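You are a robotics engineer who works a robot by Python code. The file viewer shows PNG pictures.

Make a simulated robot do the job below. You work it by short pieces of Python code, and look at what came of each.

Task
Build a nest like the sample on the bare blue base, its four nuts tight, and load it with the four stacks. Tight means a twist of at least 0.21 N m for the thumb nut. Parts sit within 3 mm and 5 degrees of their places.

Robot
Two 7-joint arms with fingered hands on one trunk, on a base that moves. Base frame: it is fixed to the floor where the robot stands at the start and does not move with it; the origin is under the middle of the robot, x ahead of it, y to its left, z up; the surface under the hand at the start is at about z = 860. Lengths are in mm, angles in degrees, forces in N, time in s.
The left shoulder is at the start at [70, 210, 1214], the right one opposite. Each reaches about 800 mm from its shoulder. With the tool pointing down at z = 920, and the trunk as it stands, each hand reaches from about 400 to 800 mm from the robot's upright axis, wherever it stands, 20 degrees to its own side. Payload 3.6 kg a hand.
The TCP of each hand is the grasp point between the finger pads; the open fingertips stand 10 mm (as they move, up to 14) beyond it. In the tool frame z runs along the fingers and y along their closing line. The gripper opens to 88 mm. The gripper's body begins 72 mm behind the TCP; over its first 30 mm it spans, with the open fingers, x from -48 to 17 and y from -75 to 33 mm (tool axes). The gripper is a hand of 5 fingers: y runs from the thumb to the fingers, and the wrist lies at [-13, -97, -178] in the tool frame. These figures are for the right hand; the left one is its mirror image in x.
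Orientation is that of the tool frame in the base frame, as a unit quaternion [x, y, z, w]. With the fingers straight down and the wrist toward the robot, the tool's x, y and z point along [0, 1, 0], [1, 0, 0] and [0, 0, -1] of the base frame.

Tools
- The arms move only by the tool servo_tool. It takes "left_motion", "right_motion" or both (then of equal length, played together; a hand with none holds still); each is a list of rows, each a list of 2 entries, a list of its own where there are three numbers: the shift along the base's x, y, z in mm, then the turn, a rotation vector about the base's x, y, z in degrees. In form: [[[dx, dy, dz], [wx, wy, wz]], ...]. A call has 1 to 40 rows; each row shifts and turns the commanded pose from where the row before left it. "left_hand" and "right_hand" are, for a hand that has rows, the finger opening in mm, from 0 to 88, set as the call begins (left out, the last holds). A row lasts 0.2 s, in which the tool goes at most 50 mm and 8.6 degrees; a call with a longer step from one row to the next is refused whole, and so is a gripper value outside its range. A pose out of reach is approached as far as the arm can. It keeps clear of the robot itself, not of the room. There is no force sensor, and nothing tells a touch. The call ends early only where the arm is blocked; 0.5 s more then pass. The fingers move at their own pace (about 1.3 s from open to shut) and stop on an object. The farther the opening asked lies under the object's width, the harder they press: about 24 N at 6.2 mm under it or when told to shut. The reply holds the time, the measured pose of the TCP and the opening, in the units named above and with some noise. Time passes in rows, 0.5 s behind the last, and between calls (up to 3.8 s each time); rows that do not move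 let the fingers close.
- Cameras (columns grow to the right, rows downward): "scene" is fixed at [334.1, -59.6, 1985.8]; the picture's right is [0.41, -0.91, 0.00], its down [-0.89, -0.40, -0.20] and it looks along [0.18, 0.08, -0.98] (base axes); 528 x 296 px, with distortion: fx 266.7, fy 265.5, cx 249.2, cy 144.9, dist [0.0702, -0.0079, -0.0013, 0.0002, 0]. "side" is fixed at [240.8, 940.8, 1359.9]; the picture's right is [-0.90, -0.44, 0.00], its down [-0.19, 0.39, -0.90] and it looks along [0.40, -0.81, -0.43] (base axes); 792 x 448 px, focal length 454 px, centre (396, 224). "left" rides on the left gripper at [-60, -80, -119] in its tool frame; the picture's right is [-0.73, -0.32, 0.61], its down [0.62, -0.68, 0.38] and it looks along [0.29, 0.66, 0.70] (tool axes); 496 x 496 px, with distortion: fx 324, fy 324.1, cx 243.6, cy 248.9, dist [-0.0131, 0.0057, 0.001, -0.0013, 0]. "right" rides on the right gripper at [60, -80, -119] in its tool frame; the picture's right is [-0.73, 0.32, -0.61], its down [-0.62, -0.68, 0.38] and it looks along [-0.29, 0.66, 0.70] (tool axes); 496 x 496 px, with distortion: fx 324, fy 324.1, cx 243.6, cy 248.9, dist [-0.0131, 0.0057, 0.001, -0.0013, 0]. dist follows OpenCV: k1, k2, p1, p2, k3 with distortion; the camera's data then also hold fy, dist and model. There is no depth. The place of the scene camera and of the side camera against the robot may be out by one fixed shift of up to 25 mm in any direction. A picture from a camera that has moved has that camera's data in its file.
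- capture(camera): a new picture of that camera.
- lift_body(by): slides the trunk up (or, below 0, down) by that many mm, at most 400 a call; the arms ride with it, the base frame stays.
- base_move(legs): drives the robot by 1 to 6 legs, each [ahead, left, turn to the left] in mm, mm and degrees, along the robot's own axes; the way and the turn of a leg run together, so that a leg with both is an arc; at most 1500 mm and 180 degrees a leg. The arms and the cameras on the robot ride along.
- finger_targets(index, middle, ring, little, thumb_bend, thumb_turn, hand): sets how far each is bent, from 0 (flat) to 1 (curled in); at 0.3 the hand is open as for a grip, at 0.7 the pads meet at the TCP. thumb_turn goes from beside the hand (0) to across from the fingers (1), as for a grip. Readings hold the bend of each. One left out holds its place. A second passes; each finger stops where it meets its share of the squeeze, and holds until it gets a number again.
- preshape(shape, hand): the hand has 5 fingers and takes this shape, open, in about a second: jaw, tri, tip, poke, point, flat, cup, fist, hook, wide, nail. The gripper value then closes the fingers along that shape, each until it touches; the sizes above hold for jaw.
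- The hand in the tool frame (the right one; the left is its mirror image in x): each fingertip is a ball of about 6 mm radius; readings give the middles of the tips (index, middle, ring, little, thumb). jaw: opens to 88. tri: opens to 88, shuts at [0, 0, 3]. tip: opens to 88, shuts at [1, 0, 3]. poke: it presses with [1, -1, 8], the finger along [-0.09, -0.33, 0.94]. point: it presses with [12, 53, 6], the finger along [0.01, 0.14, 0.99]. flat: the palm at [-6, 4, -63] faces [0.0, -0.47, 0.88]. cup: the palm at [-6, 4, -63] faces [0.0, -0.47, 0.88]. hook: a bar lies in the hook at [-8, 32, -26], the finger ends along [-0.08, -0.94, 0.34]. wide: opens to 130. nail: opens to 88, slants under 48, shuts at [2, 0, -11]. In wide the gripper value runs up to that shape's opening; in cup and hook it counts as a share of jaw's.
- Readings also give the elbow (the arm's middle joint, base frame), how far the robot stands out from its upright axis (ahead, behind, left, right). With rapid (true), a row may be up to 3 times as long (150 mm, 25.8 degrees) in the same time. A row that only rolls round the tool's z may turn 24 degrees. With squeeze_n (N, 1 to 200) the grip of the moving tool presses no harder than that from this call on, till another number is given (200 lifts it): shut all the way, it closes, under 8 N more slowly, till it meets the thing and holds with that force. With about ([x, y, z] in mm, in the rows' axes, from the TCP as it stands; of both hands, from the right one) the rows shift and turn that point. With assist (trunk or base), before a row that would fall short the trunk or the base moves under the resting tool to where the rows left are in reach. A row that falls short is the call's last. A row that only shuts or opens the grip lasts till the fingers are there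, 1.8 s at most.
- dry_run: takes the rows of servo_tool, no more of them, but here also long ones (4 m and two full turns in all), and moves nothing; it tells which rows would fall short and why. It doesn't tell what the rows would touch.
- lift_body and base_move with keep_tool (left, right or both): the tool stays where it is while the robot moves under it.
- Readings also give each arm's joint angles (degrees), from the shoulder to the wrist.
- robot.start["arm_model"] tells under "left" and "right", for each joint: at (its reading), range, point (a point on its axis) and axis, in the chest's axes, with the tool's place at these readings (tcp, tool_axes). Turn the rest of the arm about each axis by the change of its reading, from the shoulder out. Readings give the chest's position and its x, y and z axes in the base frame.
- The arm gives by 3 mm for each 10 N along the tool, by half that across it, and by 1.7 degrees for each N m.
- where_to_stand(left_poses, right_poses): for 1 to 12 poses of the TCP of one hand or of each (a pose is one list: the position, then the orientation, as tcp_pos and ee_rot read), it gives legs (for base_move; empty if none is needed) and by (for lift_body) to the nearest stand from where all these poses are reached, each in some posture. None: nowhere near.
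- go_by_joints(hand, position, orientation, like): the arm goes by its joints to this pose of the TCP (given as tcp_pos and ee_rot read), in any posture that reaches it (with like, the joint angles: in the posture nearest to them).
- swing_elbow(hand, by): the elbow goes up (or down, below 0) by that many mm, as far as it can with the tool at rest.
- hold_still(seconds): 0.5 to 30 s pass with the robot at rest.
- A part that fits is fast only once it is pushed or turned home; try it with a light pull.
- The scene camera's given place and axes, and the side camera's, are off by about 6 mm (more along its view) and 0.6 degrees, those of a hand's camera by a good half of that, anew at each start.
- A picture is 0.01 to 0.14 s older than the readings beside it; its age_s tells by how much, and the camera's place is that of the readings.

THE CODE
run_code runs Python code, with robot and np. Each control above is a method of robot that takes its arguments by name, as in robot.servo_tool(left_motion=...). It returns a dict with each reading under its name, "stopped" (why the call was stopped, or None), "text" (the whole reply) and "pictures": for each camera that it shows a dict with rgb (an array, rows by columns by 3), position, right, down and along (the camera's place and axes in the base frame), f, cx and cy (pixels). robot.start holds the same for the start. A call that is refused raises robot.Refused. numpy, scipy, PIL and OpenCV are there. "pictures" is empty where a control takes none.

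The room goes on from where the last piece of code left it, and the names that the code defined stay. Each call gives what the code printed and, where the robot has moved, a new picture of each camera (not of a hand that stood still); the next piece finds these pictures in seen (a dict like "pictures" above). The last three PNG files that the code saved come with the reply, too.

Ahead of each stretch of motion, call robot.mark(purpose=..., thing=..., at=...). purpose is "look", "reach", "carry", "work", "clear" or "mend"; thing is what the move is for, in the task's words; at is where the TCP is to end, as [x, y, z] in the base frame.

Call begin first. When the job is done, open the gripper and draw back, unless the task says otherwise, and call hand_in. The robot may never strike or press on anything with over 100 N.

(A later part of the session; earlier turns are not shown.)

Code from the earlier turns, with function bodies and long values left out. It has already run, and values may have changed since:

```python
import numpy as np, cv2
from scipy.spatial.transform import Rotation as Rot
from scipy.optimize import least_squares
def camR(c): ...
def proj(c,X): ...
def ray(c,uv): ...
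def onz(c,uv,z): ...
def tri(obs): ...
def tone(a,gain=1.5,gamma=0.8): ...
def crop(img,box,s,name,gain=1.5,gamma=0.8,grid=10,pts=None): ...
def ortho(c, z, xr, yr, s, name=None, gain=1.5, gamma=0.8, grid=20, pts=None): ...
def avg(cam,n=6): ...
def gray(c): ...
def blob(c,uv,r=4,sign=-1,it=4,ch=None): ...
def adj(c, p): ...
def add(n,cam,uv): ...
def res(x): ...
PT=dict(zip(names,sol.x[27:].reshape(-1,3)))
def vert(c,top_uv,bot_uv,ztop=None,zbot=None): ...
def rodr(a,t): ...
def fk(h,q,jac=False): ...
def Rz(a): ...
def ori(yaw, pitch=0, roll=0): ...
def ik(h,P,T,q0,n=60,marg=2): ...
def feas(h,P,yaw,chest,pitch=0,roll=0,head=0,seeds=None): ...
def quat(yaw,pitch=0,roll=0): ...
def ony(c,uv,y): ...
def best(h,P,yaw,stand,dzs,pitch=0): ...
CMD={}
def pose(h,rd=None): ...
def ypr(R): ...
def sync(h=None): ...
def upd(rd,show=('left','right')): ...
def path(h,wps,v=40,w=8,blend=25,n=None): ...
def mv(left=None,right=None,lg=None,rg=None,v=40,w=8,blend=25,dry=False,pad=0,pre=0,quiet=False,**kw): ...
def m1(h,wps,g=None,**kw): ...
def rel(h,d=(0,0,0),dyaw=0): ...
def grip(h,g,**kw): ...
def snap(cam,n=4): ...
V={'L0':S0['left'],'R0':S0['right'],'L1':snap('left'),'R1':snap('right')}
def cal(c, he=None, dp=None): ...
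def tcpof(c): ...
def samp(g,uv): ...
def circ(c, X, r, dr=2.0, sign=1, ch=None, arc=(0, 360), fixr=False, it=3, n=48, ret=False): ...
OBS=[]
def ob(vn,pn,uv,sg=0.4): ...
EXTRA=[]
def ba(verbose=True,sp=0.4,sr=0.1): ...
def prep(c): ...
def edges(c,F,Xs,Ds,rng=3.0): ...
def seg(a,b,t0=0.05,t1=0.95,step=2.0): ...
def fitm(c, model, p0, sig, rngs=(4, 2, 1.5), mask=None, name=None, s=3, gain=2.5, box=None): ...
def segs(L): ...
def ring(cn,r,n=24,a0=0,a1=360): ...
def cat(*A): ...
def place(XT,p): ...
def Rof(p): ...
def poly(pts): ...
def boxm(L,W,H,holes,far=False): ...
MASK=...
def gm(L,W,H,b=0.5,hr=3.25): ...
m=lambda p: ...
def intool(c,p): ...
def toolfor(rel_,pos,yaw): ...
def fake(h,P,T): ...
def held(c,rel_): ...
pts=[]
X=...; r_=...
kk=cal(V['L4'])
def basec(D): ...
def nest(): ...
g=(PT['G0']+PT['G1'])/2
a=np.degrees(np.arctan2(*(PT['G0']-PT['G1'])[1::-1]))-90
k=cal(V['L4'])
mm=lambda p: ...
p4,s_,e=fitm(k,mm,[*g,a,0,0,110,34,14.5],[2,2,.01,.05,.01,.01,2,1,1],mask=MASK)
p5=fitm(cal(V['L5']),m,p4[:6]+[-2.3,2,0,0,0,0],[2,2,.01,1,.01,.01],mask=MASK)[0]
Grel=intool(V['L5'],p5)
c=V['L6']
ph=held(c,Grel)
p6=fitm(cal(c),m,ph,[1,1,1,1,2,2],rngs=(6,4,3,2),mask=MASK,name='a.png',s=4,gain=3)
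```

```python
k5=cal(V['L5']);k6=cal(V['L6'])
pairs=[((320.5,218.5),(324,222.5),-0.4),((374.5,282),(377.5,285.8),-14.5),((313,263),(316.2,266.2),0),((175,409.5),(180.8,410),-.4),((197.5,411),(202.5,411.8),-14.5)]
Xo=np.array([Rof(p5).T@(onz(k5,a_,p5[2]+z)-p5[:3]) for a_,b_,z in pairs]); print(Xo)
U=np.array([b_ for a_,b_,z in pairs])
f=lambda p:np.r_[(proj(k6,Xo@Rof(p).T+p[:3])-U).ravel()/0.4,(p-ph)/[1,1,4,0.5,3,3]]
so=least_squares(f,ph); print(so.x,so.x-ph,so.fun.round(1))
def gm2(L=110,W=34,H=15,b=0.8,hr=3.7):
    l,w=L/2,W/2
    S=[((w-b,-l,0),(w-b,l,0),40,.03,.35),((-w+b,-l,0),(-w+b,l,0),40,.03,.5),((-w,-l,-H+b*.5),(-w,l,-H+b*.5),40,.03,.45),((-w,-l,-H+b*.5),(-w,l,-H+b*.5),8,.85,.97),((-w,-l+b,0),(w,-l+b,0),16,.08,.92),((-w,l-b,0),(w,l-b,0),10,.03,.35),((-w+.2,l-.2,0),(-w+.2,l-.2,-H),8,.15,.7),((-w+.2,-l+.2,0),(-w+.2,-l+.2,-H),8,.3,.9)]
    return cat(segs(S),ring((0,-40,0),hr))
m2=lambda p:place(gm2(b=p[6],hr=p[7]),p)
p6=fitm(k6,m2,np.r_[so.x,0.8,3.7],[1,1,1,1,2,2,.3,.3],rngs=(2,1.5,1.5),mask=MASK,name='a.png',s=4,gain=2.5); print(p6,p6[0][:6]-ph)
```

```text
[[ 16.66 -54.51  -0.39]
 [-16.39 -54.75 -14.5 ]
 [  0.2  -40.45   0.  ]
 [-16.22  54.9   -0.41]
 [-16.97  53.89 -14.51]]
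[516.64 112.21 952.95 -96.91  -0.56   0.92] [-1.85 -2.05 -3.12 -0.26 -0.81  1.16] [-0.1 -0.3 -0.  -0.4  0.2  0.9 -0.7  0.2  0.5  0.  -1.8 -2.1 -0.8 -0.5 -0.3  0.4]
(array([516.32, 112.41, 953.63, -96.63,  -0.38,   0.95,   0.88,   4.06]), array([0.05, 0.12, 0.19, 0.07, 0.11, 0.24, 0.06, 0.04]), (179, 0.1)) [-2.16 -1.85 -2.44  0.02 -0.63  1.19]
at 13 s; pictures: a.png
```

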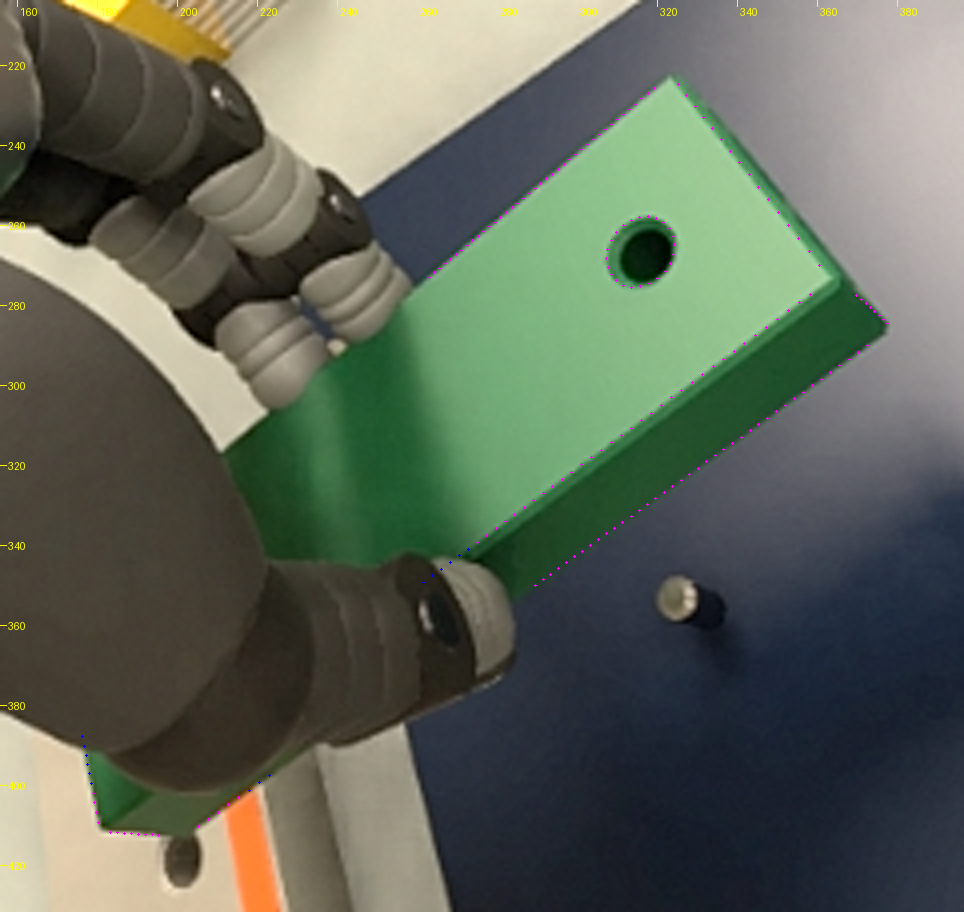

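```python
def boxvis(c,p,L,W,H,b=0.4,n=20):
    # edges of a box seen from camera c (object frame), at least one face visible
    cp=Rof(p).T@(c['position']-p[:3]); l,w=L/2-b/2,W/2-b/2; lo=np.array([-w,-l,-H+b/2]); hi=np.array([w,l,-b/2]); S=[]
    for ax in range(3):
        o=[i for i in range(3) if i!=ax]
        for s0 in(0,1):
            for s1 in(0,1):
                v0=cp[o[0]]>hi[o[0]] if s0 else cp[o[0]]<lo[o[0]]; v1=cp[o[1]]>hi[o[1]] if s1 else cp[o[1]]<lo[o[1]]
                if v0 or v1:
                    A=lo.copy();A[o[0]]=(hi if s0 else lo)[o[0]];A[o[1]]=(hi if s1 else lo)[o[1]];B=A.copy();B[ax]=hi[ax]
                    ln=hi[ax]-lo[ax]; S.append((A,B,max(3,int(ln/3.5)),3/ln,1-3/ln))
    return segs(S)
sv=snap('side'); ks=cal(sv); P6=p6[0][:6]
BS=boxvis(ks,P6,110,34,15)
ms=lambda p:place(BS,p)
print(fitm(ks,ms,P6,[1,1,2,.1,.1,2],rngs=(1.5,1.5),name='a.png',s=10))
G2=gm2(b=0.88,hr=4.05); ml=lambda p:place(G2,p)
print(fitm([k6,ks],[ml,ms],P6,[1,1,2,1,1,2],rngs=(1.5,1.5),mask=MASK))
ks0=cal(V['side0']); B0=boxvis(ks0,np.r_[g,a,0,0],110,34,15)
print(g,fitm(ks0,lambda p:place(B0,p),np.r_[g,a,0,0],[.1,.1,2,.1,.1,2],rngs=(1.5,1.5),name='b.png',s=10))
```

```text
(array([516.82, 112.26, 953.25, -96.73,  -0.21,   0.35]), array([0.31, 0.86, 0.45, 0.1 , 0.09, 0.41]), (131, 0.2))
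(array([516.35, 112.36, 953.53, -96.55,  -0.21,   0.81]), array([0.03, 0.05, 0.08, 0.06, 0.09, 0.1 ]), (311, 0.11))
[742.36  43.37 875.77] (array([742.46,  43.42, 875.62, -40.95,   0.03,  -0.82]), array([0.09, 0.1 , 0.11, 0.1 , 0.09, 0.38]), (132, 0.11))
at 13 s; pictures: a.png, b.png
```

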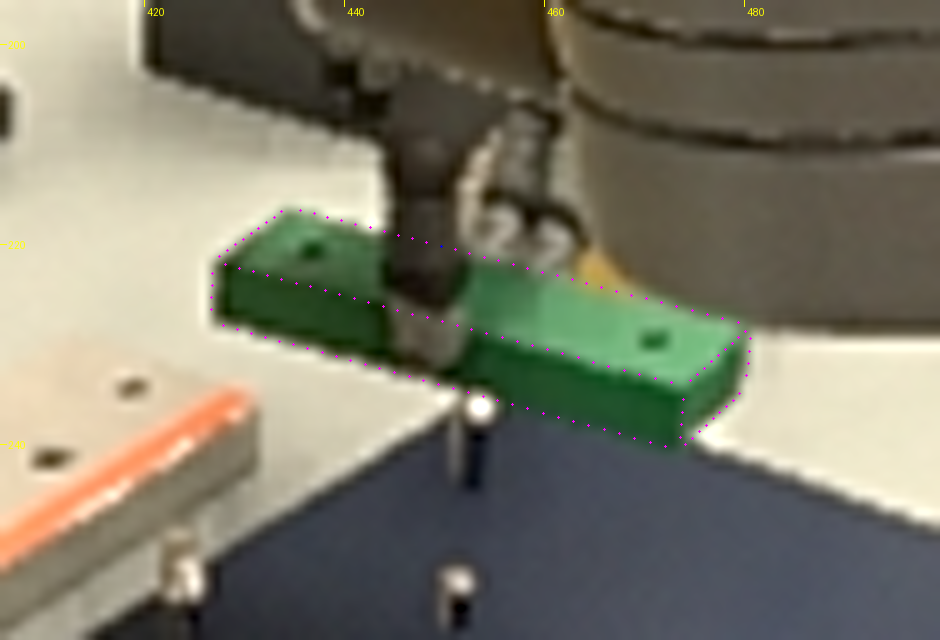

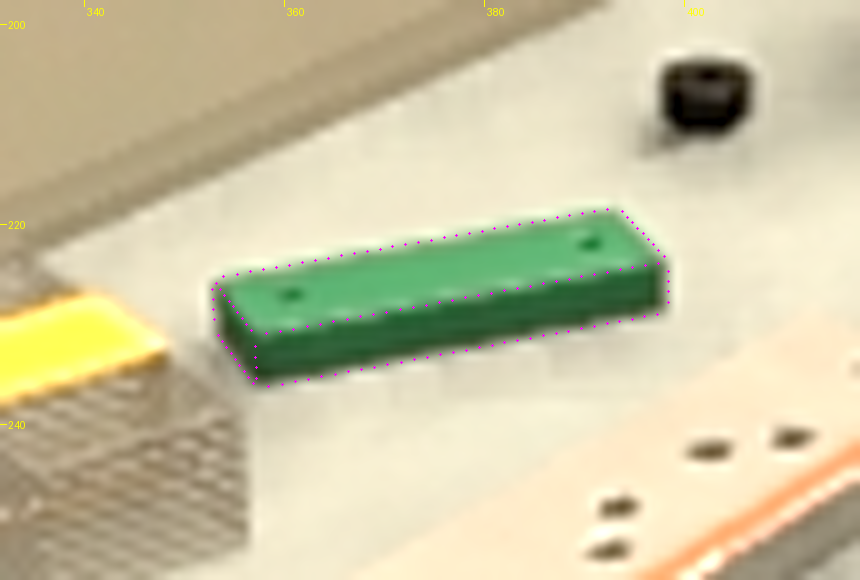

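```python
pj=fitm([k6,ks],[ml,ms],P6,[1,1,2,1,1,2],rngs=(1.5,1.5),mask=MASK)[0]
Grel=intool(V['L6'],pj); NC,NY,_,_=nest()
P,T=toolfor(Grel,[NC[0],NC[1],908.5],NY-90); print(P,ypr(T))
off=np.array([0.5,1.2,1.3])
mv(left=[(P+off+[0,0,14],T),(P+off,T)],v=30)
V['L7']=c=snap('left'); sv=snap('side')
crop(c,(150,100,496,496),2.6,'a.png',gain=3,grid=20,pts=[proj(cal(c),PT[n]) for n in ['dF','dN','sFL','sFR','sNL','sNR','kNR']])
crop(sv,(420,225,530,300),10,'b.png',gain=2,pts=[proj(cal(sv),PT[n]) for n in ['dF','dN','sFL','sFR','sNL','sNR','kNR']])
```

```text
[478.15 128.85 908.3 ] [-104.56    0.96    0.5 ]
t=13.9 left pos [478.7 130.8 910. ] ypr [-104.25    0.84    0.68] gap 23.0 err [0.  0.8 0.4] rot [ 0.07 -0.21  0.31]
["left joints allow a turn about the tool's z of: [150.0, -100.0]"]
at 14 s; pictures: scene, left, side, a.png, b.png
```

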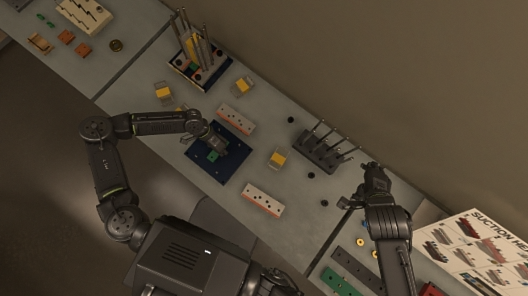

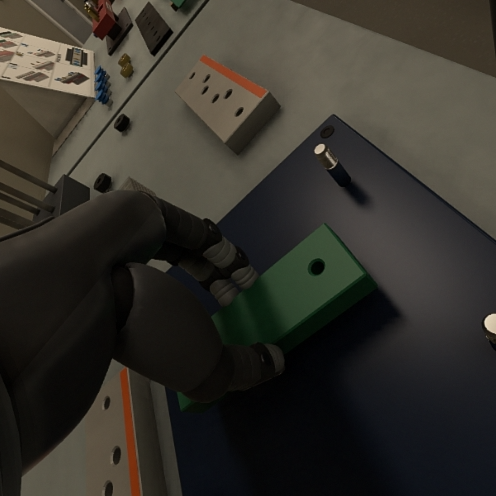

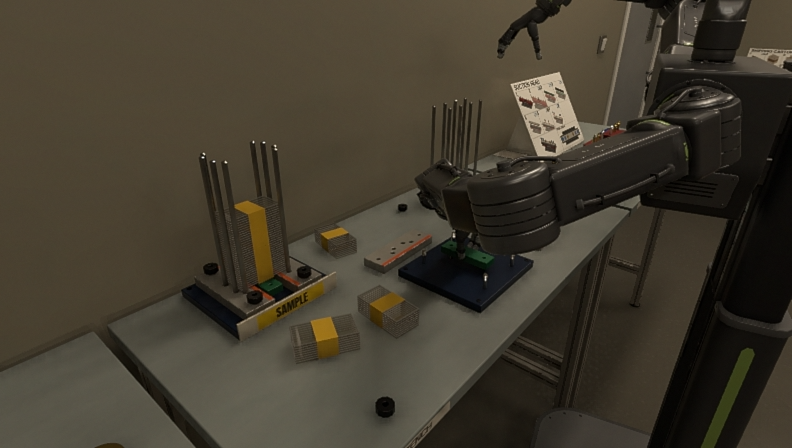

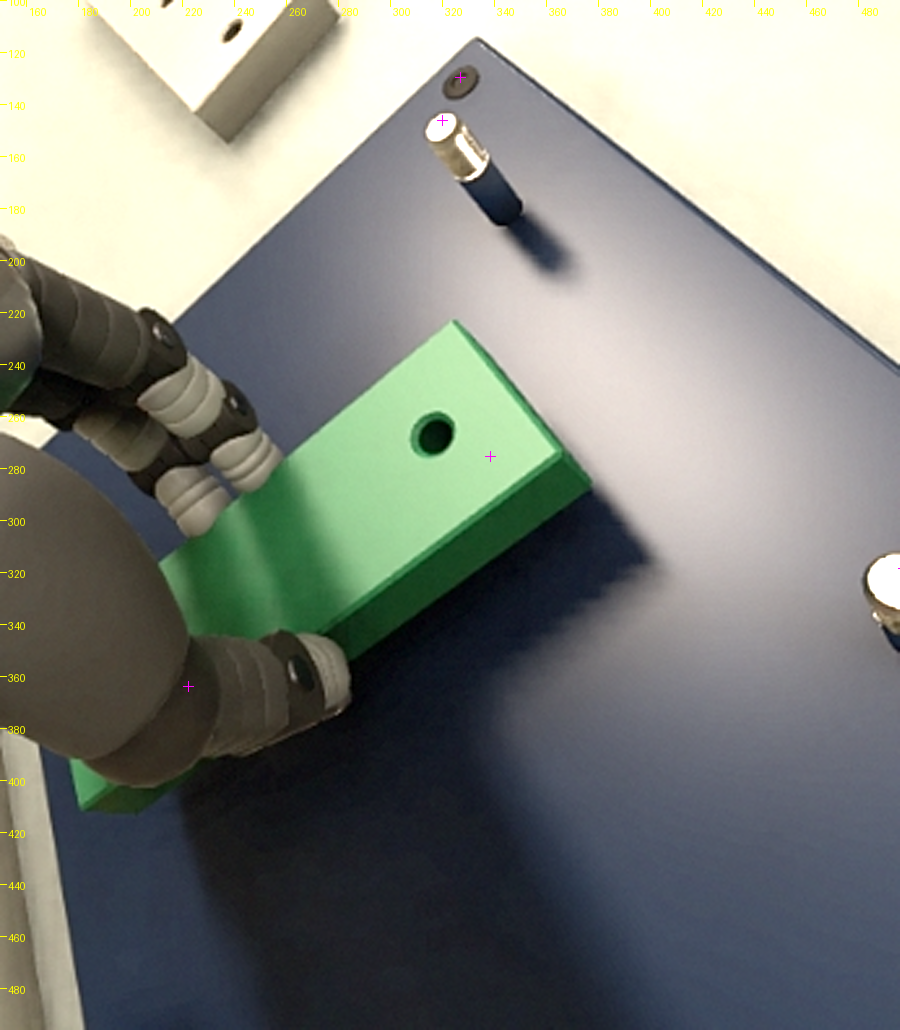

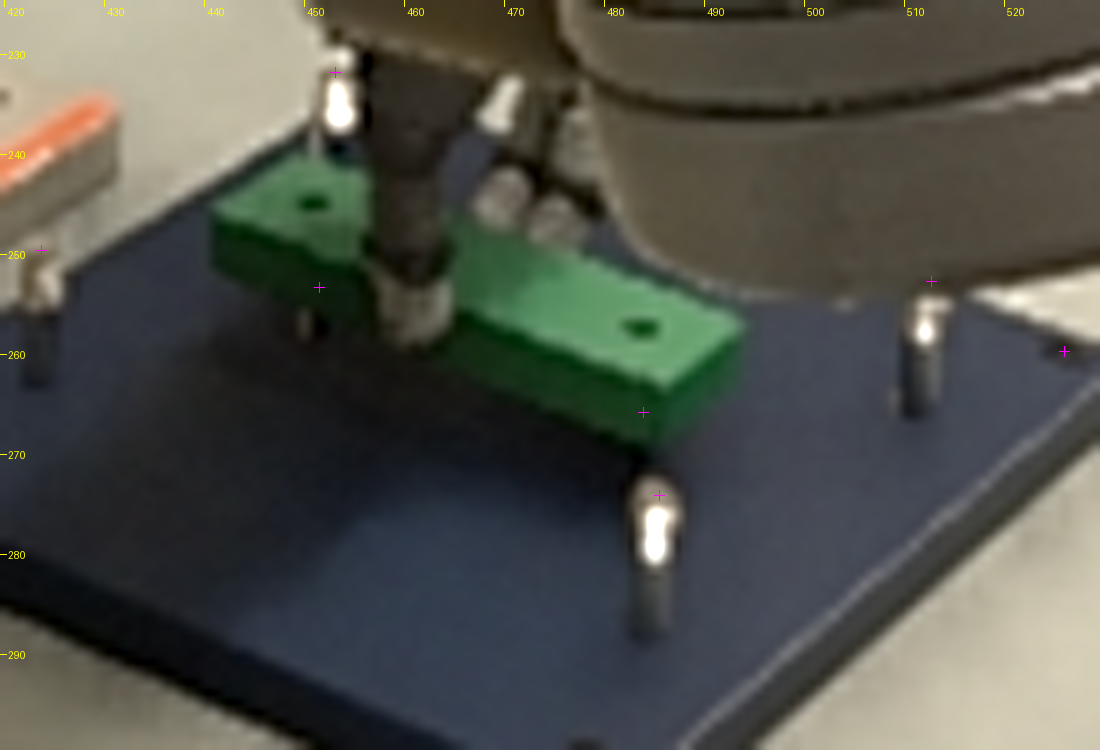

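```python
def auto(vn,names,show=None):
    c=V[vn]; k=cal(c); pts=[]
    for n in names:
        uv=proj(k,PT[n]); d=np.linalg.norm(PT[n]-k['position']); sc_=k['f']/d
        if not(8<uv[0]<488 and 8<uv[1]<488): continue
        if n[0] in 'AB':
            r=4.4 if n[1] in '05' else 5.1
            if sc_>1.2:
                X,r_,e=circ(k,PT[n],r,dr=2.0); u=proj(k,X)
            else: u=blob(c,uv,r*sc_+1.5); e=0.1; r_=r
        elif n[0]=='s': X,r_,e=circ(k,PT[n],3.1,dr=1.6,sign=-1); u=proj(k,X)
        elif n[0]=='k': X,r_,e=circ(k,PT[n],5.1,dr=1.8); u=proj(k,X)
        print('  ',vn,n,(u-uv).round(1),round(r_,2),round(e,2))
        if e<0.3: ob(vn,n,u,0.3 if n[0]=='s' else 0.45); pts.append(u)
    return pts
pts=auto('L7',['sNR','kNR','B0','B1','B2','B3','B4','B5','A5','A4'])
k=cal(V['L7']); X,r_,e=circ(k,onz(k,(493,321.5),PT['sNL'][2]),3.05,dr=0.8,sign=-1,fixr=True); print(X,r_,e,proj(k,X))
crop(V['L7'],(470,300,496,356),16,'a.png',gain=1.5,pts=[proj(k,X)])
crop(V['L7'],(300,110,360,195),12,'b.png',gain=1.5,pts=pts)
crop(V['L7'],(90,360,190,496),7,'c.png',gain=2,pts=pts)
```

```text
L7 sNR [-0.9  2.2] 3.01 0.05
   L7 kNR [0.  1.9] 5.17 0.12
   L7 B0 [0.  1.4] 4.4 0.1
   L7 B1 [0.1 1.4] 5.1 0.1
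   L7 B2 [0.2 1.4] 5.1 0.1
   L7 B3 [0.2 1.2] 5.1 0.1
   L7 B4 [-0.   1.4] 5.1 0.1
   L7 B5 [0.2 1.2] 4.4 0.1
   L7 A5 [-0.5  1.1] 4.4 0.1
   L7 A4 [-0.4  1.4] 5.1 0.1
[418.43 203.32 909.27] 3.05 0.041519448946466087 [496.71 323.33]
at 14 s; pictures: a.png, b.png, c.png
```

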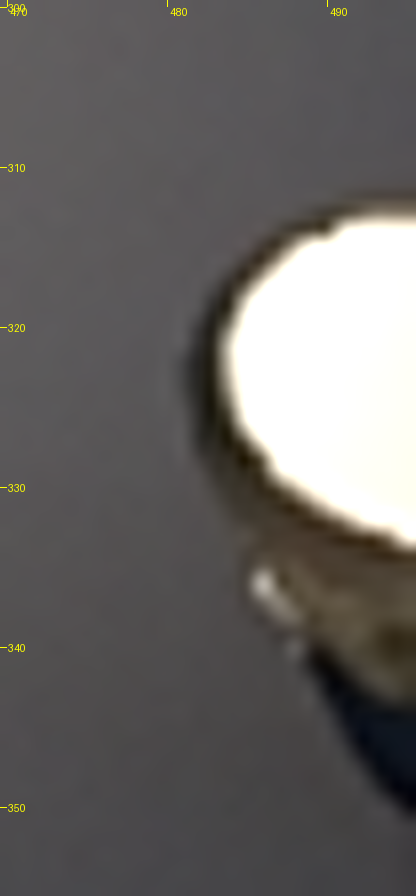

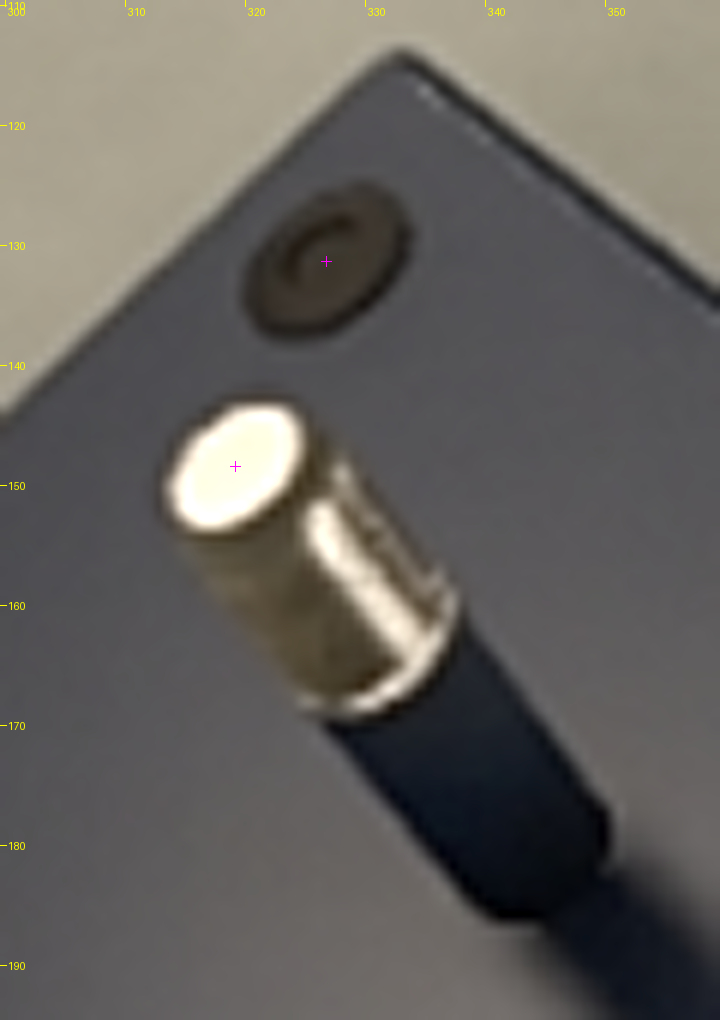

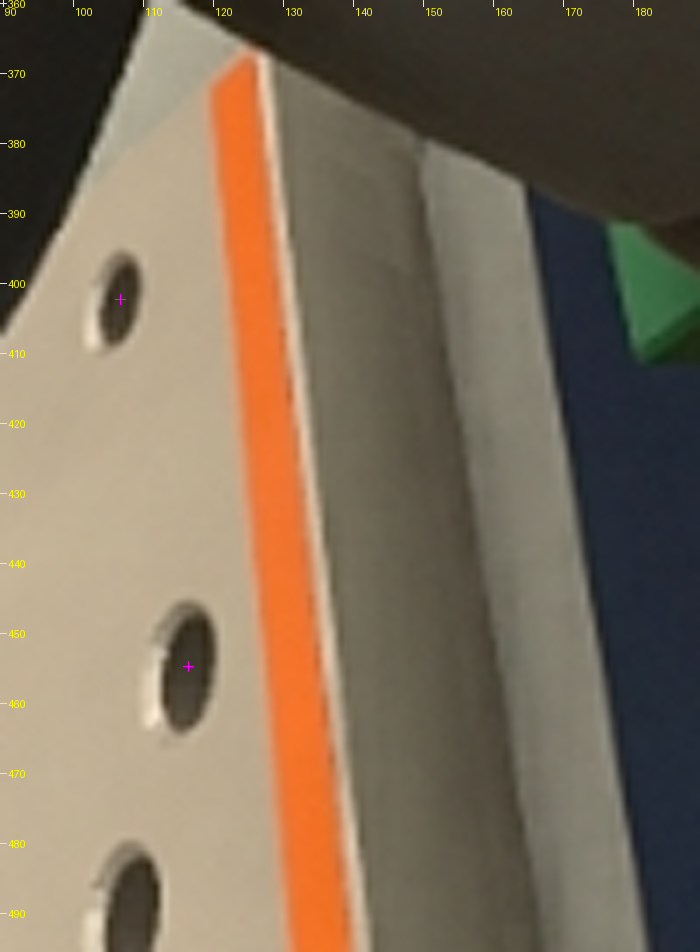

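```python
ob('L7','sNL',proj(k,X),0.5)
for i,o in enumerate(OBS):
    if o[0] in('side0','scene0') and o[1][0] in 'sd': OBS[i]=(o[0],o[1],o[2],1.0)
ba(2); print(nest(),PT['dF'],PT['dN'])
c=V['L7']; k=cal(c); ks=cal(sv); ph=held(c,intool(V['L6'],fitm([cal(V['L6'])],[ml],pj,[1,1,.3,1,1,2],rngs=(1.5,1.5),mask=MASK)[0])); print(ph)
BS=boxvis(ks,ph,110,34,15)
pj=fitm([k,ks],[ml,ms],ph,[1,1,2,1,1,2],rngs=(1.5,1.5),mask=MASK); print(pj)
print(fitm([k],[ml],ph,[1,1,2,1,1,2],rngs=(1.5,1.5),mask=MASK))
pj=pj[0]
for n,y in [('dN',-40),('dF',40)]: print(n,Rof(pj)@[0,y,-15]+pj[:3]-PT[n])
print(tcpof(c)[0],c['tcp'][0],CMD['left'][0])
```

```text
cost 22.2 n 382
left [-3.46  0.13 -1.9   0.08  0.27  0.29] +- [0.51 0.58 1.11 0.09 0.12 0.12]
right [0.46 0.26 0.2  0.15 0.04 0.  ] +- [1.79 1.8  1.7  0.19 0.2  0.21]
  L0 rms 0.29 max 0.56 dF [ 0.09  0.08 -0.12  0.08  0.03  0.  ]
  L1 rms 0.11 max 0.18 A2 [-0.19 -0.06 -0.01 -0.01  0.05 -0.01]
  L2 rms 0.09 max 0.13 G1 [-0.01 -0.31 -0.13 -0.06  0.01 -0.07]
  L3 rms 0.05 max 0.06 G1 [-0.31 -0.06 -0.1  -0.    0.01 -0.01]
  L4 rms 0.09 max 0.11 G1 [ 0.32  0.09  0.18 -0.    0.01 -0.  ]
  L5 rms 0.17 max 0.17 n1t [ 0.19  0.06  0.08 -0.01  0.    0.03]
  L6 rms 0.16 max 0.42 n3 [ 0.4   0.33 -0.04 -0.01 -0.06  0.01]
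  L7 rms 0.18 max 0.32 sNL [-0.55 -0.15  0.14 -0.05  0.02  0.03]
  R0 rms 0.12 max 0.22 tN1 [ 0.01  0.01 -0.01  0.    0.02 -0.  ]
  scene0 rms 0.19 max 0.50 sFL 
  side0 rms 0.32 max 1.29 sNR 
{'tip L2': [[0.4, -0.1], [0.6, -1.4], [-4.7, 2.8]]}
(array([475.72, 131.1 , 909.01]), np.float64(-14.33357834131855), np.float64(147.9855628482825), np.float64(109.91515626982086)) [514.49 121.2  889.2 ] [436.93 141.   889.26]
[ 475.1   132.7   910.32 -104.02    0.      0.19]
(array([ 476.08,  132.46,  910.26, -103.62,    0.94,    0.25]), array([0.03, 0.05, 0.09, 0.06, 0.11, 0.11]), (302, 0.21))
(array([ 475.89,  132.64,  910.54, -103.67,    0.92,    0.44]), array([0.04, 0.05, 0.09, 0.06, 0.12, 0.1 ]), (166, 0.09))
dN [0.54 0.89 5.35]
dF [0.72 1.85 6.72]
[478.15 130.65 910.14] [478.7 130.8 910. ] [478.65 130.05 909.6 ]
at 14 s; pictures: none, as the robot has not moved
```

```python
def corr(h,pnow,pwant):
    dR=Rof(pwant)@Rof(pnow).T; P,T=CMD[h]
    return (np.array(pwant[:3])+dR@(P-np.array(pnow[:3])),dR@T)
NC,NY,_,_=nest()
want=np.array([NC[0],NC[1],905.7,NY-90,0,0])
mv(left=[corr('left',pj,want)])
def regview(vn,extra=None):
    # pose of one view from its own landmarks, the map held fixed
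    c=V[vn]; O=[o for o in OBS if o[0]==vn]
    f=lambda d:np.r_[np.concatenate([(proj(cal(c,None,d),PT[o[1]])-o[2])/o[3] for o in O]),d[:3]/0.5,d[3:]/0.12]
    s=least_squares(f,np.zeros(6),loss='soft_l1',f_scale=2); c['dp']=s.x; print('  dp',s.x,'res',np.abs(s.fun[:-6]).max().round(2))
V['L8']=c=snap('left'); sv=snap('side')
auto('L8',['sNR','kNR','B0','B1','B2','B3','B4','B5','A5','A4']); regview('L8')
k=cal(c); ks=cal(sv); ph=held(c,intool(V['L7'],pj)); print(ph)
pj=fitm([k,ks],[ml,ms],ph,[1,1,2,1,1,2],rngs=(1.5,1.5),mask=MASK); print(pj); pj=pj[0]
print(fitm([k],[ml],ph,[1,1,2,1,1,2],rngs=(1.5,1.5),mask=MASK))
for n,y in [('dN',-40),('dF',40)]: print(n,Rof(pj)@[0,y,-15]+pj[:3]-PT[n])
```

```text
t=14.5 left pos [477.7 128.8 904.7] ypr [-105.29    1.11   -0.54] gap 23.0 err [-0.6  0.1 -0.3] rot [ 0.13  0.07 -0.02]
["left joints allow a turn about the tool's z of: [140.0, -100.0]"]
   L8 sNR [0.6 0.8] 3.03 0.05
   L8 kNR [0.9 0.8] 5.09 0.16
   L8 B0 [0.3 0.4] 4.4 0.1
   L8 B1 [0.3 0.3] 5.1 0.1
   L8 B2 [0.1 0.3] 5.1 0.1
   L8 B3 [0.3 0.1] 5.1 0.1
   L8 B4 [0.3 0.2] 5.1 0.1
   L8 B5 [ 0.4 -0.1] 4.4 0.1
   L8 A5 [-0.9  0. ] 4.4 0.1
   L8 A4 [0.4 2.1] 4.7 0.1
  dp [-0.27 -0.65  0.03  0.01  0.04  0.04] res 2.32
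[ 475.4   130.    904.9  -104.66   -0.33    0.04]
(array([ 476.28,  130.94,  905.45, -104.9 ,   -0.47,    0.18]), array([0.03, 0.05, 0.08, 0.06, 0.1 , 0.1 ]), (310, 0.17))
(array([ 476.16,  131.13,  905.77, -105.14,   -0.83,    0.57]), array([0.05, 0.06, 0.09, 0.07, 0.12, 0.1 ]), (179, 0.11))
dN [0.6  0.3  1.51]
dF [ 0.34 -0.47  0.92]
at 15 s; pictures: scene, left, side
```

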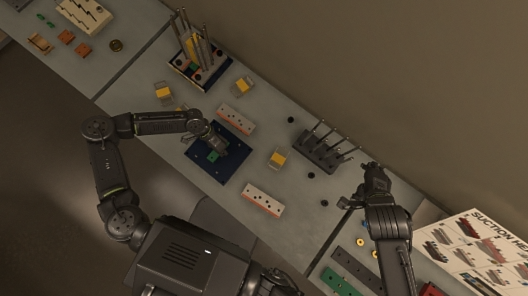

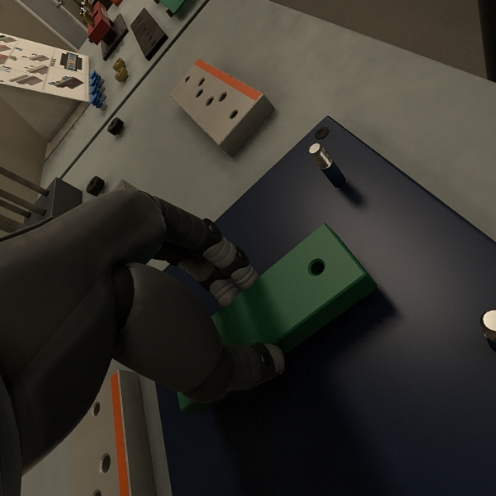

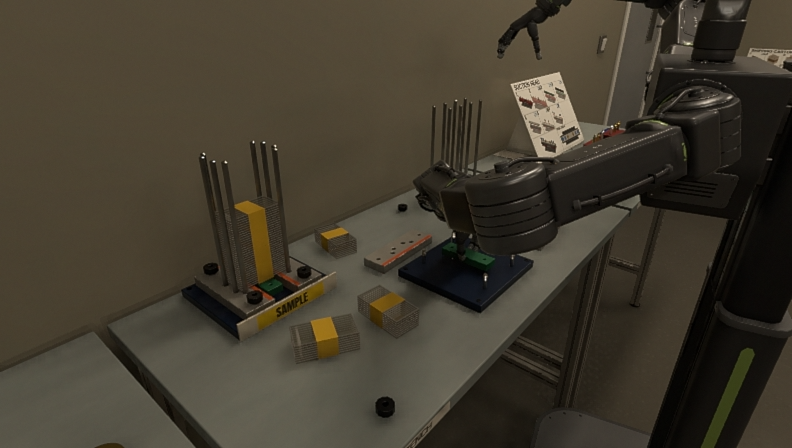

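```python
mv(left=[rel('left',(-0.4,0,-1),0.3),rel('left',(-0.4,0,-8),0.3)],v=4)
V['L9']=c=snap('left'); sv=snap('side')
auto('L9',['sNR','kNR','B0','B1','B2','B3']); regview('L9')
k=cal(c); ks=cal(sv); ph=held(c,intool(V['L8'],pj)); print(ph)
pj=fitm([k,ks],[ml,ms],ph,[1,1,2,1,1,2],rngs=(3,2,1.5,1.5),mask=MASK,name='a.png',s=4); print(pj); pj=pj[0]
for n,y in [('dN',-40),('dF',40)]: print(n,Rof(pj)@[0,y,-15]+pj[:3]-PT[n])
crop(sv,(420,225,530,300),10,'b.png',gain=2)
```

```text
t=15.7 left pos [476.2 130.2 897.1] ypr [-104.82    1.11   -0.55] gap 23.0 err [-1.7  1.5  0.1] rot [0.14 0.08 0.15]
["left joints allow a turn about the tool's z of: [150.0, -100.0]"]
   L9 sNR [-1.7  0.2] 3.03 0.05
   L9 kNR [-1.   0.6] 5.21 0.2
   L9 B0 [-1.   0.1] 4.4 0.1
   L9 B1 [-0.9  0.1] 5.1 0.1
   L9 B2 [-0.9  0.1] 5.1 0.1
   L9 B3 [-0.8 -0.1] 5.1 0.1
  dp [-0.52  0.36 -0.31  0.03 -0.02 -0.02] res 0.89
[ 474.51  133.34  897.51 -104.49   -0.42    0.22]
(array([ 474.98,  132.74,  897.96, -104.28,   -0.48,    0.11]), array([0.05, 0.06, 0.1 , 0.06, 0.12, 0.11]), (305, 0.2))
dN [-0.82  1.66 -5.96]
dF [-0.86  1.73 -6.57]
at 16 s; pictures: scene, left, side, a.png, b.png
```

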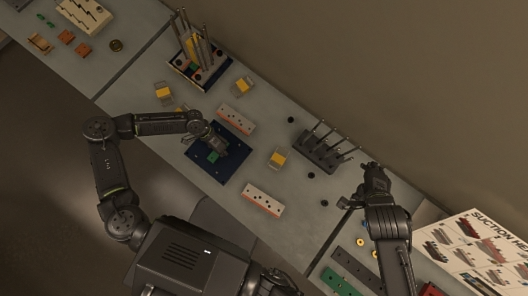

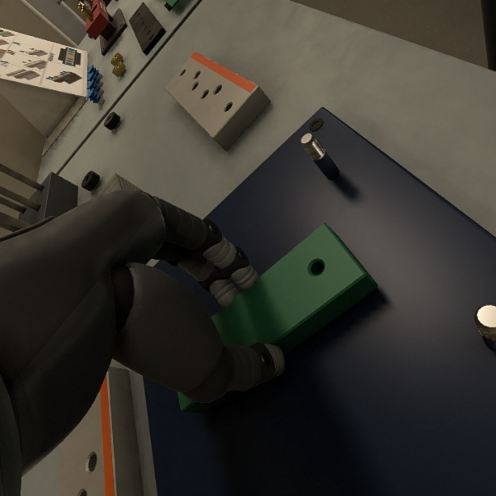

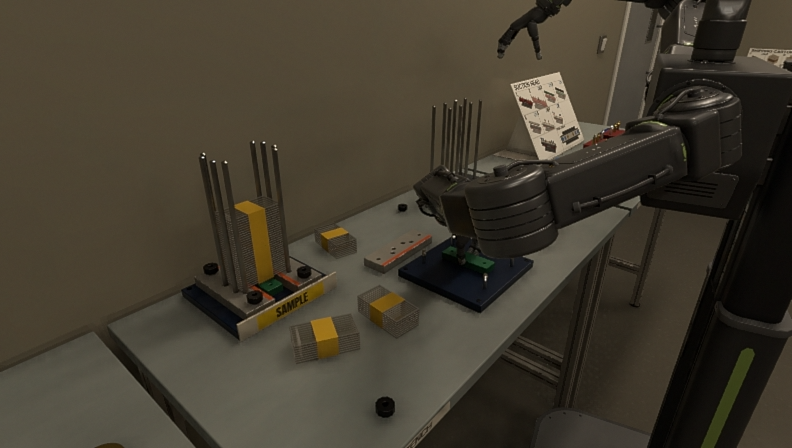

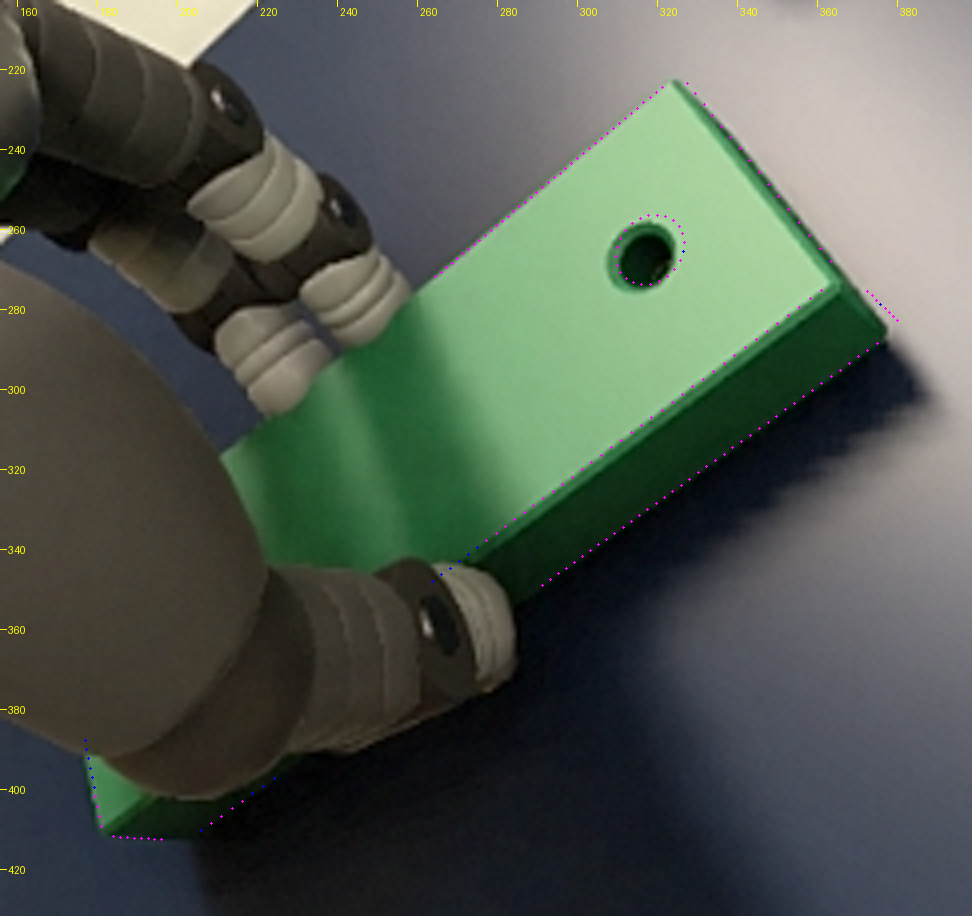

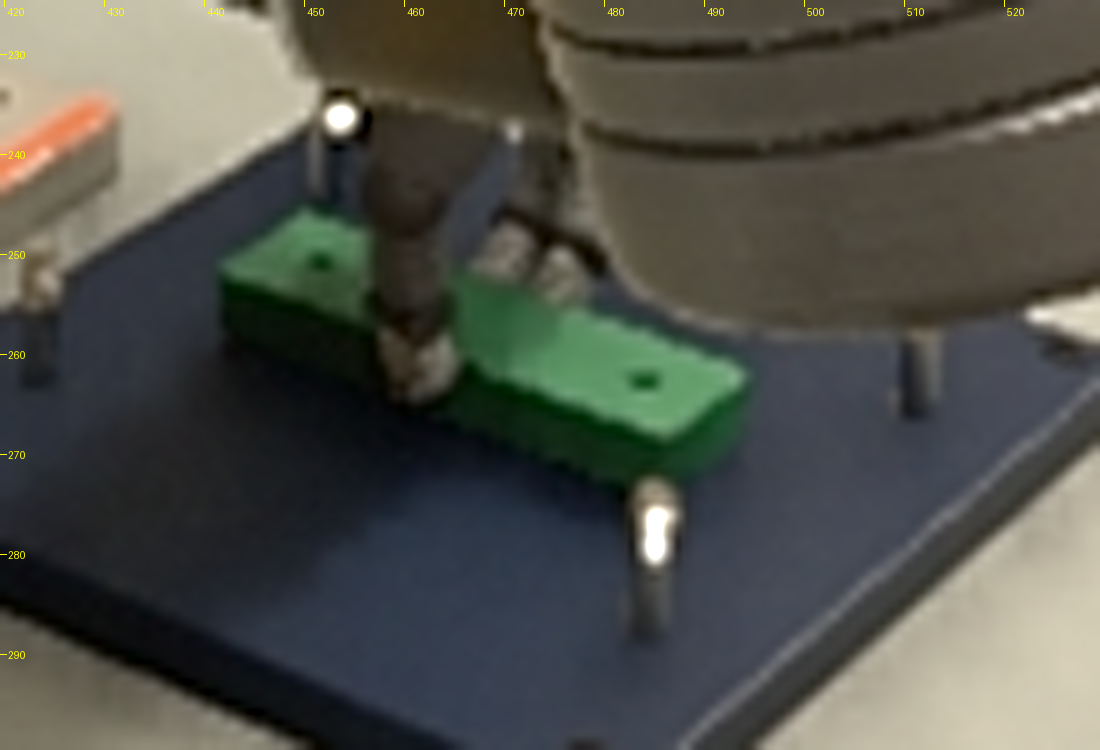

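```python
robot.mark(purpose='work',thing='press the green strip home on its dowels',at=[477,130,889])
mv(left=[rel('left',(0,0,-8))],v=4)
V['L10']=c=snap('left'); sv=snap('side')
auto('L10',['sNR','kNR','sNL','B0','B1','B2','B3']); regview('L10')
k=cal(c); ks=cal(sv); ph=held(c,Grel); print(ph)
def gm2(L=110,W=34,H=15,b=0.88,hr=4.05):
    l,w=L/2,W/2
    S=[((w-b,-l,0),(w-b,l,0),40,.03,.35),((-w+b,-l,0),(-w+b,l,0),40,.03,.5),((-w,-l,-H+b*.5),(-w,l,-H+b*.5),30,.03,.45),((-w,l-b,0),(w,l-b,0),10,.03,.35),((-w+.2,l-.2,0),(-w+.2,l-.2,-H),8,.15,.7),((-w+.2,-l+.2,0),(-w+.2,-l+.2,-H),12,.3,.9)]
    return cat(segs(S),ring((0,-40,0),hr,48))
G2=gm2()
pj=fitm([k],[ml],ph,[1,1,2,1,1,2],rngs=(2,1.5,1.5),mask=MASK,name='a.png',s=4); print(pj); pj=pj[0]
for n,y in [('dN',-40),('dF',40)]: print(n,Rof(pj)@[0,y,-15]+pj[:3]-PT[n])
crop(sv,(420,225,530,300),10,'b.png',gain=2.5)
print(c['tips'])
```

```text
t=16.8 left pos [475.5 129.3 892.7] ypr [-104.82    0.98   -0.45] gap 23.1 err [-2.4  0.6  3.7] rot [ 0.23 -0.05  0.15]
["left joints allow a turn about the tool's z of: [150.0, -100.0]"]
   L10 sNR [ 0.9 -0.1] 2.97 0.05
   L10 kNR [0.7 0.4] 5.28 0.16
   L10 B0 [0.8 0.1] 4.4 0.1
   L10 B1 [0.9 0. ] 5.1 0.1
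   L10 B2 [ 0.9 -0.1] 5.1 0.1
   L10 B3 [ 0.9 -0.2] 5.1 0.1
  dp [ 0.22 -0.05  0.21 -0.06  0.04  0.08] res 0.78
[ 472.92  131.61  893.17 -104.42   -0.97   -0.09]
(array([ 473.97,  132.01,  894.46, -104.18,    0.32,    0.2 ]), array([0.05, 0.06, 0.1 , 0.07, 0.12, 0.12]), (163, 0.09))
dN [ -1.65   0.84 -10.03]
dF [-1.64  1.05 -9.52]
[[ -6.5  17.8   2.7]
 [  7.   17.9   2.7]
 [ 21.5  -3.9 -55.4]
 [ 30.9  -4.  -58.6]
 [ -0.2 -23.4   3.1]]
at 17 s; pictures: scene, left, side, a.png, b.png
```

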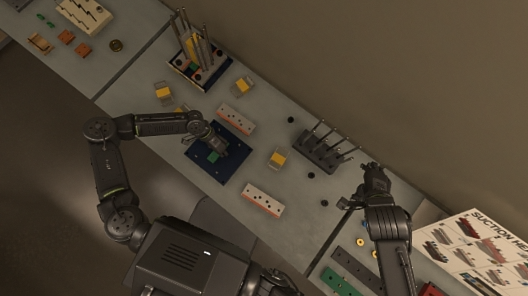

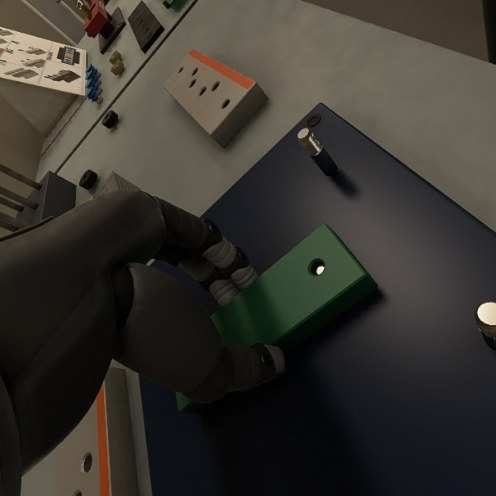

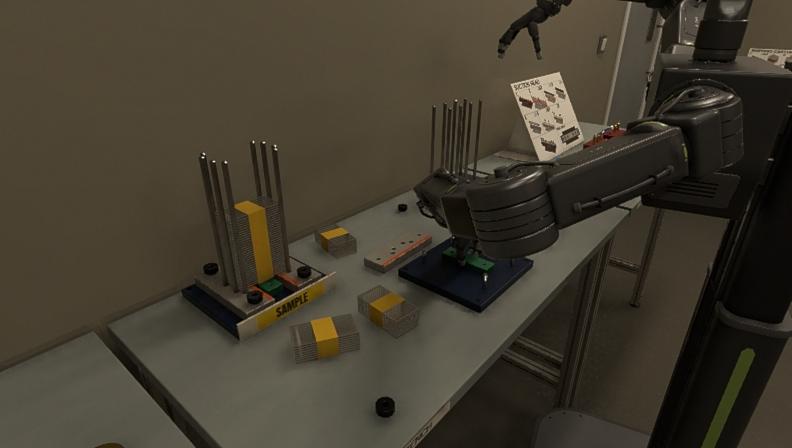

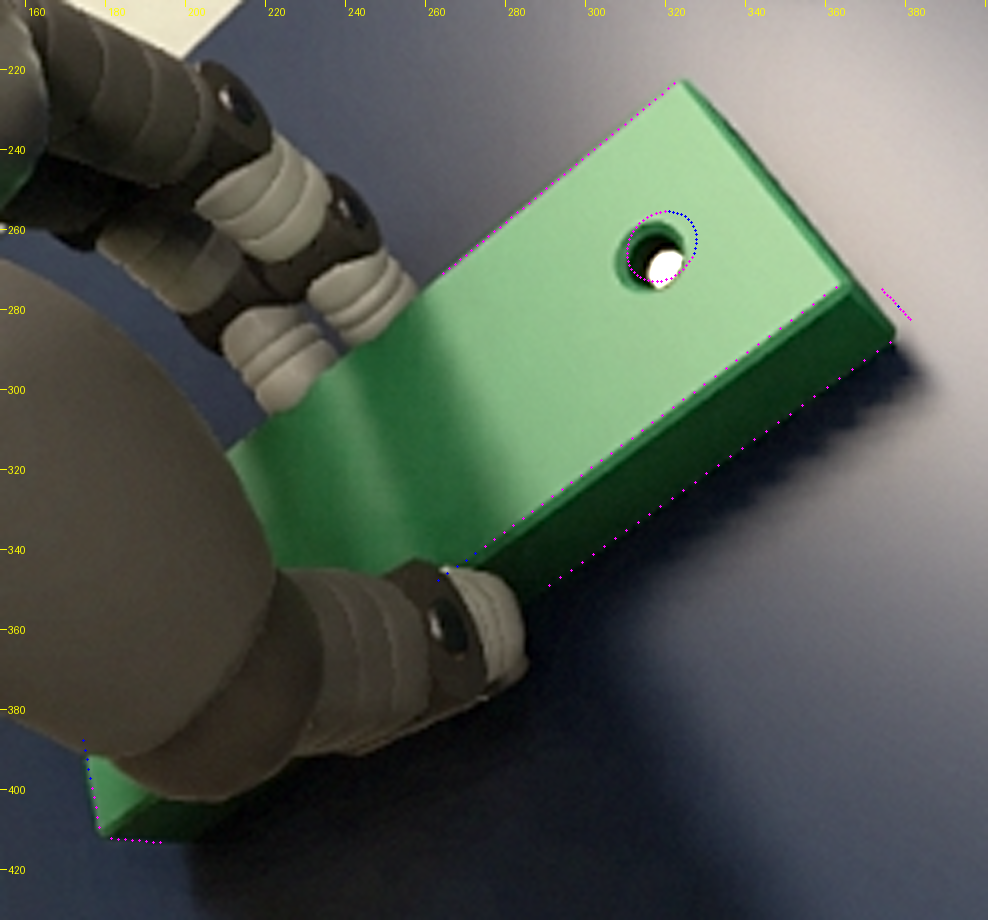

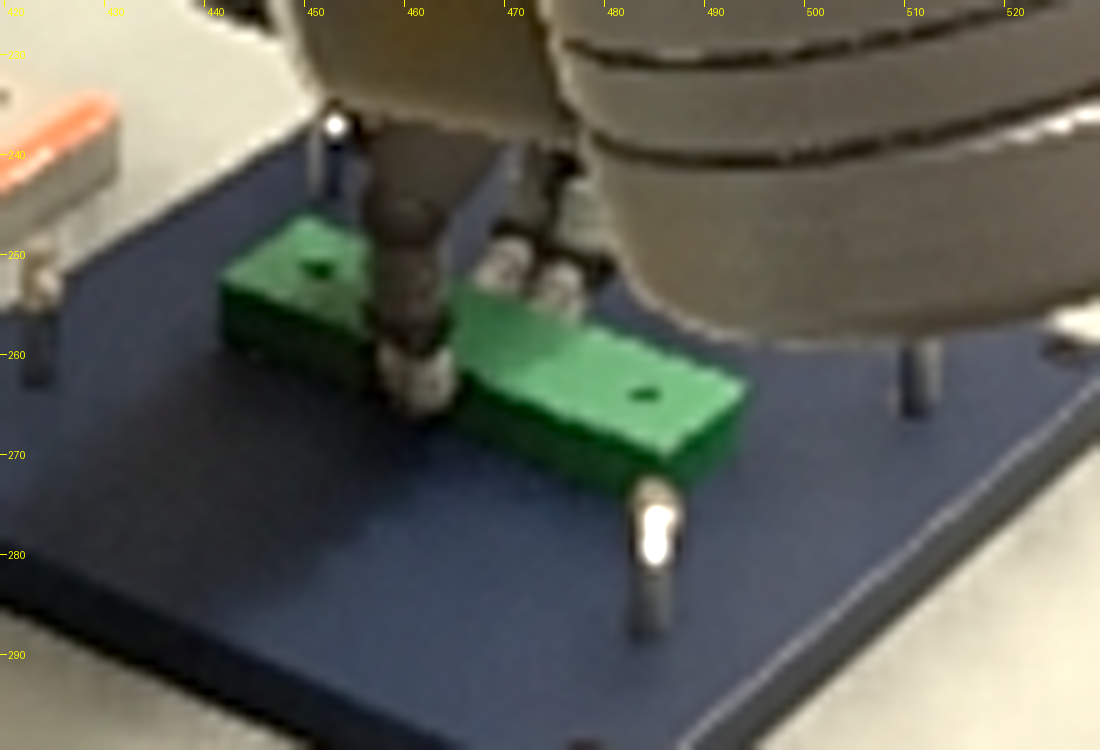

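```python
def zline(k,uv,xy):
    zs=np.arange(840,1200,0.05); q=proj(k,np.c_[np.full_like(zs,xy[0]),np.full_like(zs,xy[1]),zs]); i=np.argmin(np.linalg.norm(q-uv,axis=1)); return zs[i],(q[i]-uv).round(2)
# base top from the stud feet
for vn,n in [('L6','sNR'),('L7','sNR'),('L9','sNR'),('L10','sNR'),('L6','dF')]:
    k=cal(V[vn]); d=k['position']-PT[n]; a0=np.degrees(np.arctan2(d[1],d[0])); r=4 if n[0]=='s' else 3
    def mod(p):
        R_=ring((PT[n][0],PT[n][1],p[0]),p[1],24,a0-70,a0+70)
        t=np.array([-np.sin(np.radians(a0)),np.cos(np.radians(a0)),0]); b=np.r_[PT[n][:2],p[0]]
        return cat(R_,segs([(b+t*p[1],b+t*p[1]+[0,0,8],10,0.1,1),(b-t*p[1],b-t*p[1]+[0,0,8],10,0.1,1)]))
    print(vn,n,fitm(k,mod,[877,r],[2,.5],rngs=(3,2,1.5)))
c=V['L10'];k=cal(c)
X,r_,e=circ(k,onz(k,(316,266.5),893.5),4.05,dr=0.7,ch=1); print(X,r_,e,proj(k,X),zline(k,proj(k,X),PT['dN']))
X2,r_,e=circ(k,onz(k,(320.5,270),889.25),2.1,dr=0.6,sign=-1,fixr=True,arc=(200,380)); print(X2,r_,e,PT['dN'],proj(k,X2),zline(k,proj(k,X),X2))
crop(c,(300,250,335,285),24,'a.png',gain=1.3,pts=[proj(k,X),proj(k,X2),proj(k,PT['dN'])])
crop(c,(330,250,400,330),12,'b.png',gain=6,gamma=0.6)
crop(V['side0'],(250,270,300,305),20,'c.png',gain=2.5)
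```

```text
L6 sNR (array([877.02,   3.92]), array([0.14, 0.04]), (44, 0.2))
L7 sNR (array([877.2 ,   3.85]), array([0.17, 0.1 ]), (44, 0.35))
L9 sNR (array([876.93,   3.92]), array([0.12, 0.07]), (44, 0.29))
L10 sNR (array([877.29,   3.87]), array([0.1 , 0.04]), (44, 0.2))
L6 dF (array([877.1 ,   2.88]), array([0.2 , 0.06]), (44, 0.2))
[436.9  140.94 893.5 ] 4.173922417387026 0.052945274217294 [315.84 266.79] (np.float64(893.5999999999513), array([-0.06,  0.05]))
[436.74 140.96 889.25] 2.1 0.047998069807091204 [436.93 141.   889.26] [320.47 269.99] (np.float64(893.5499999999513), array([ 0.2, -0.3]))
at 17 s; pictures: a.png, b.png, c.png
```

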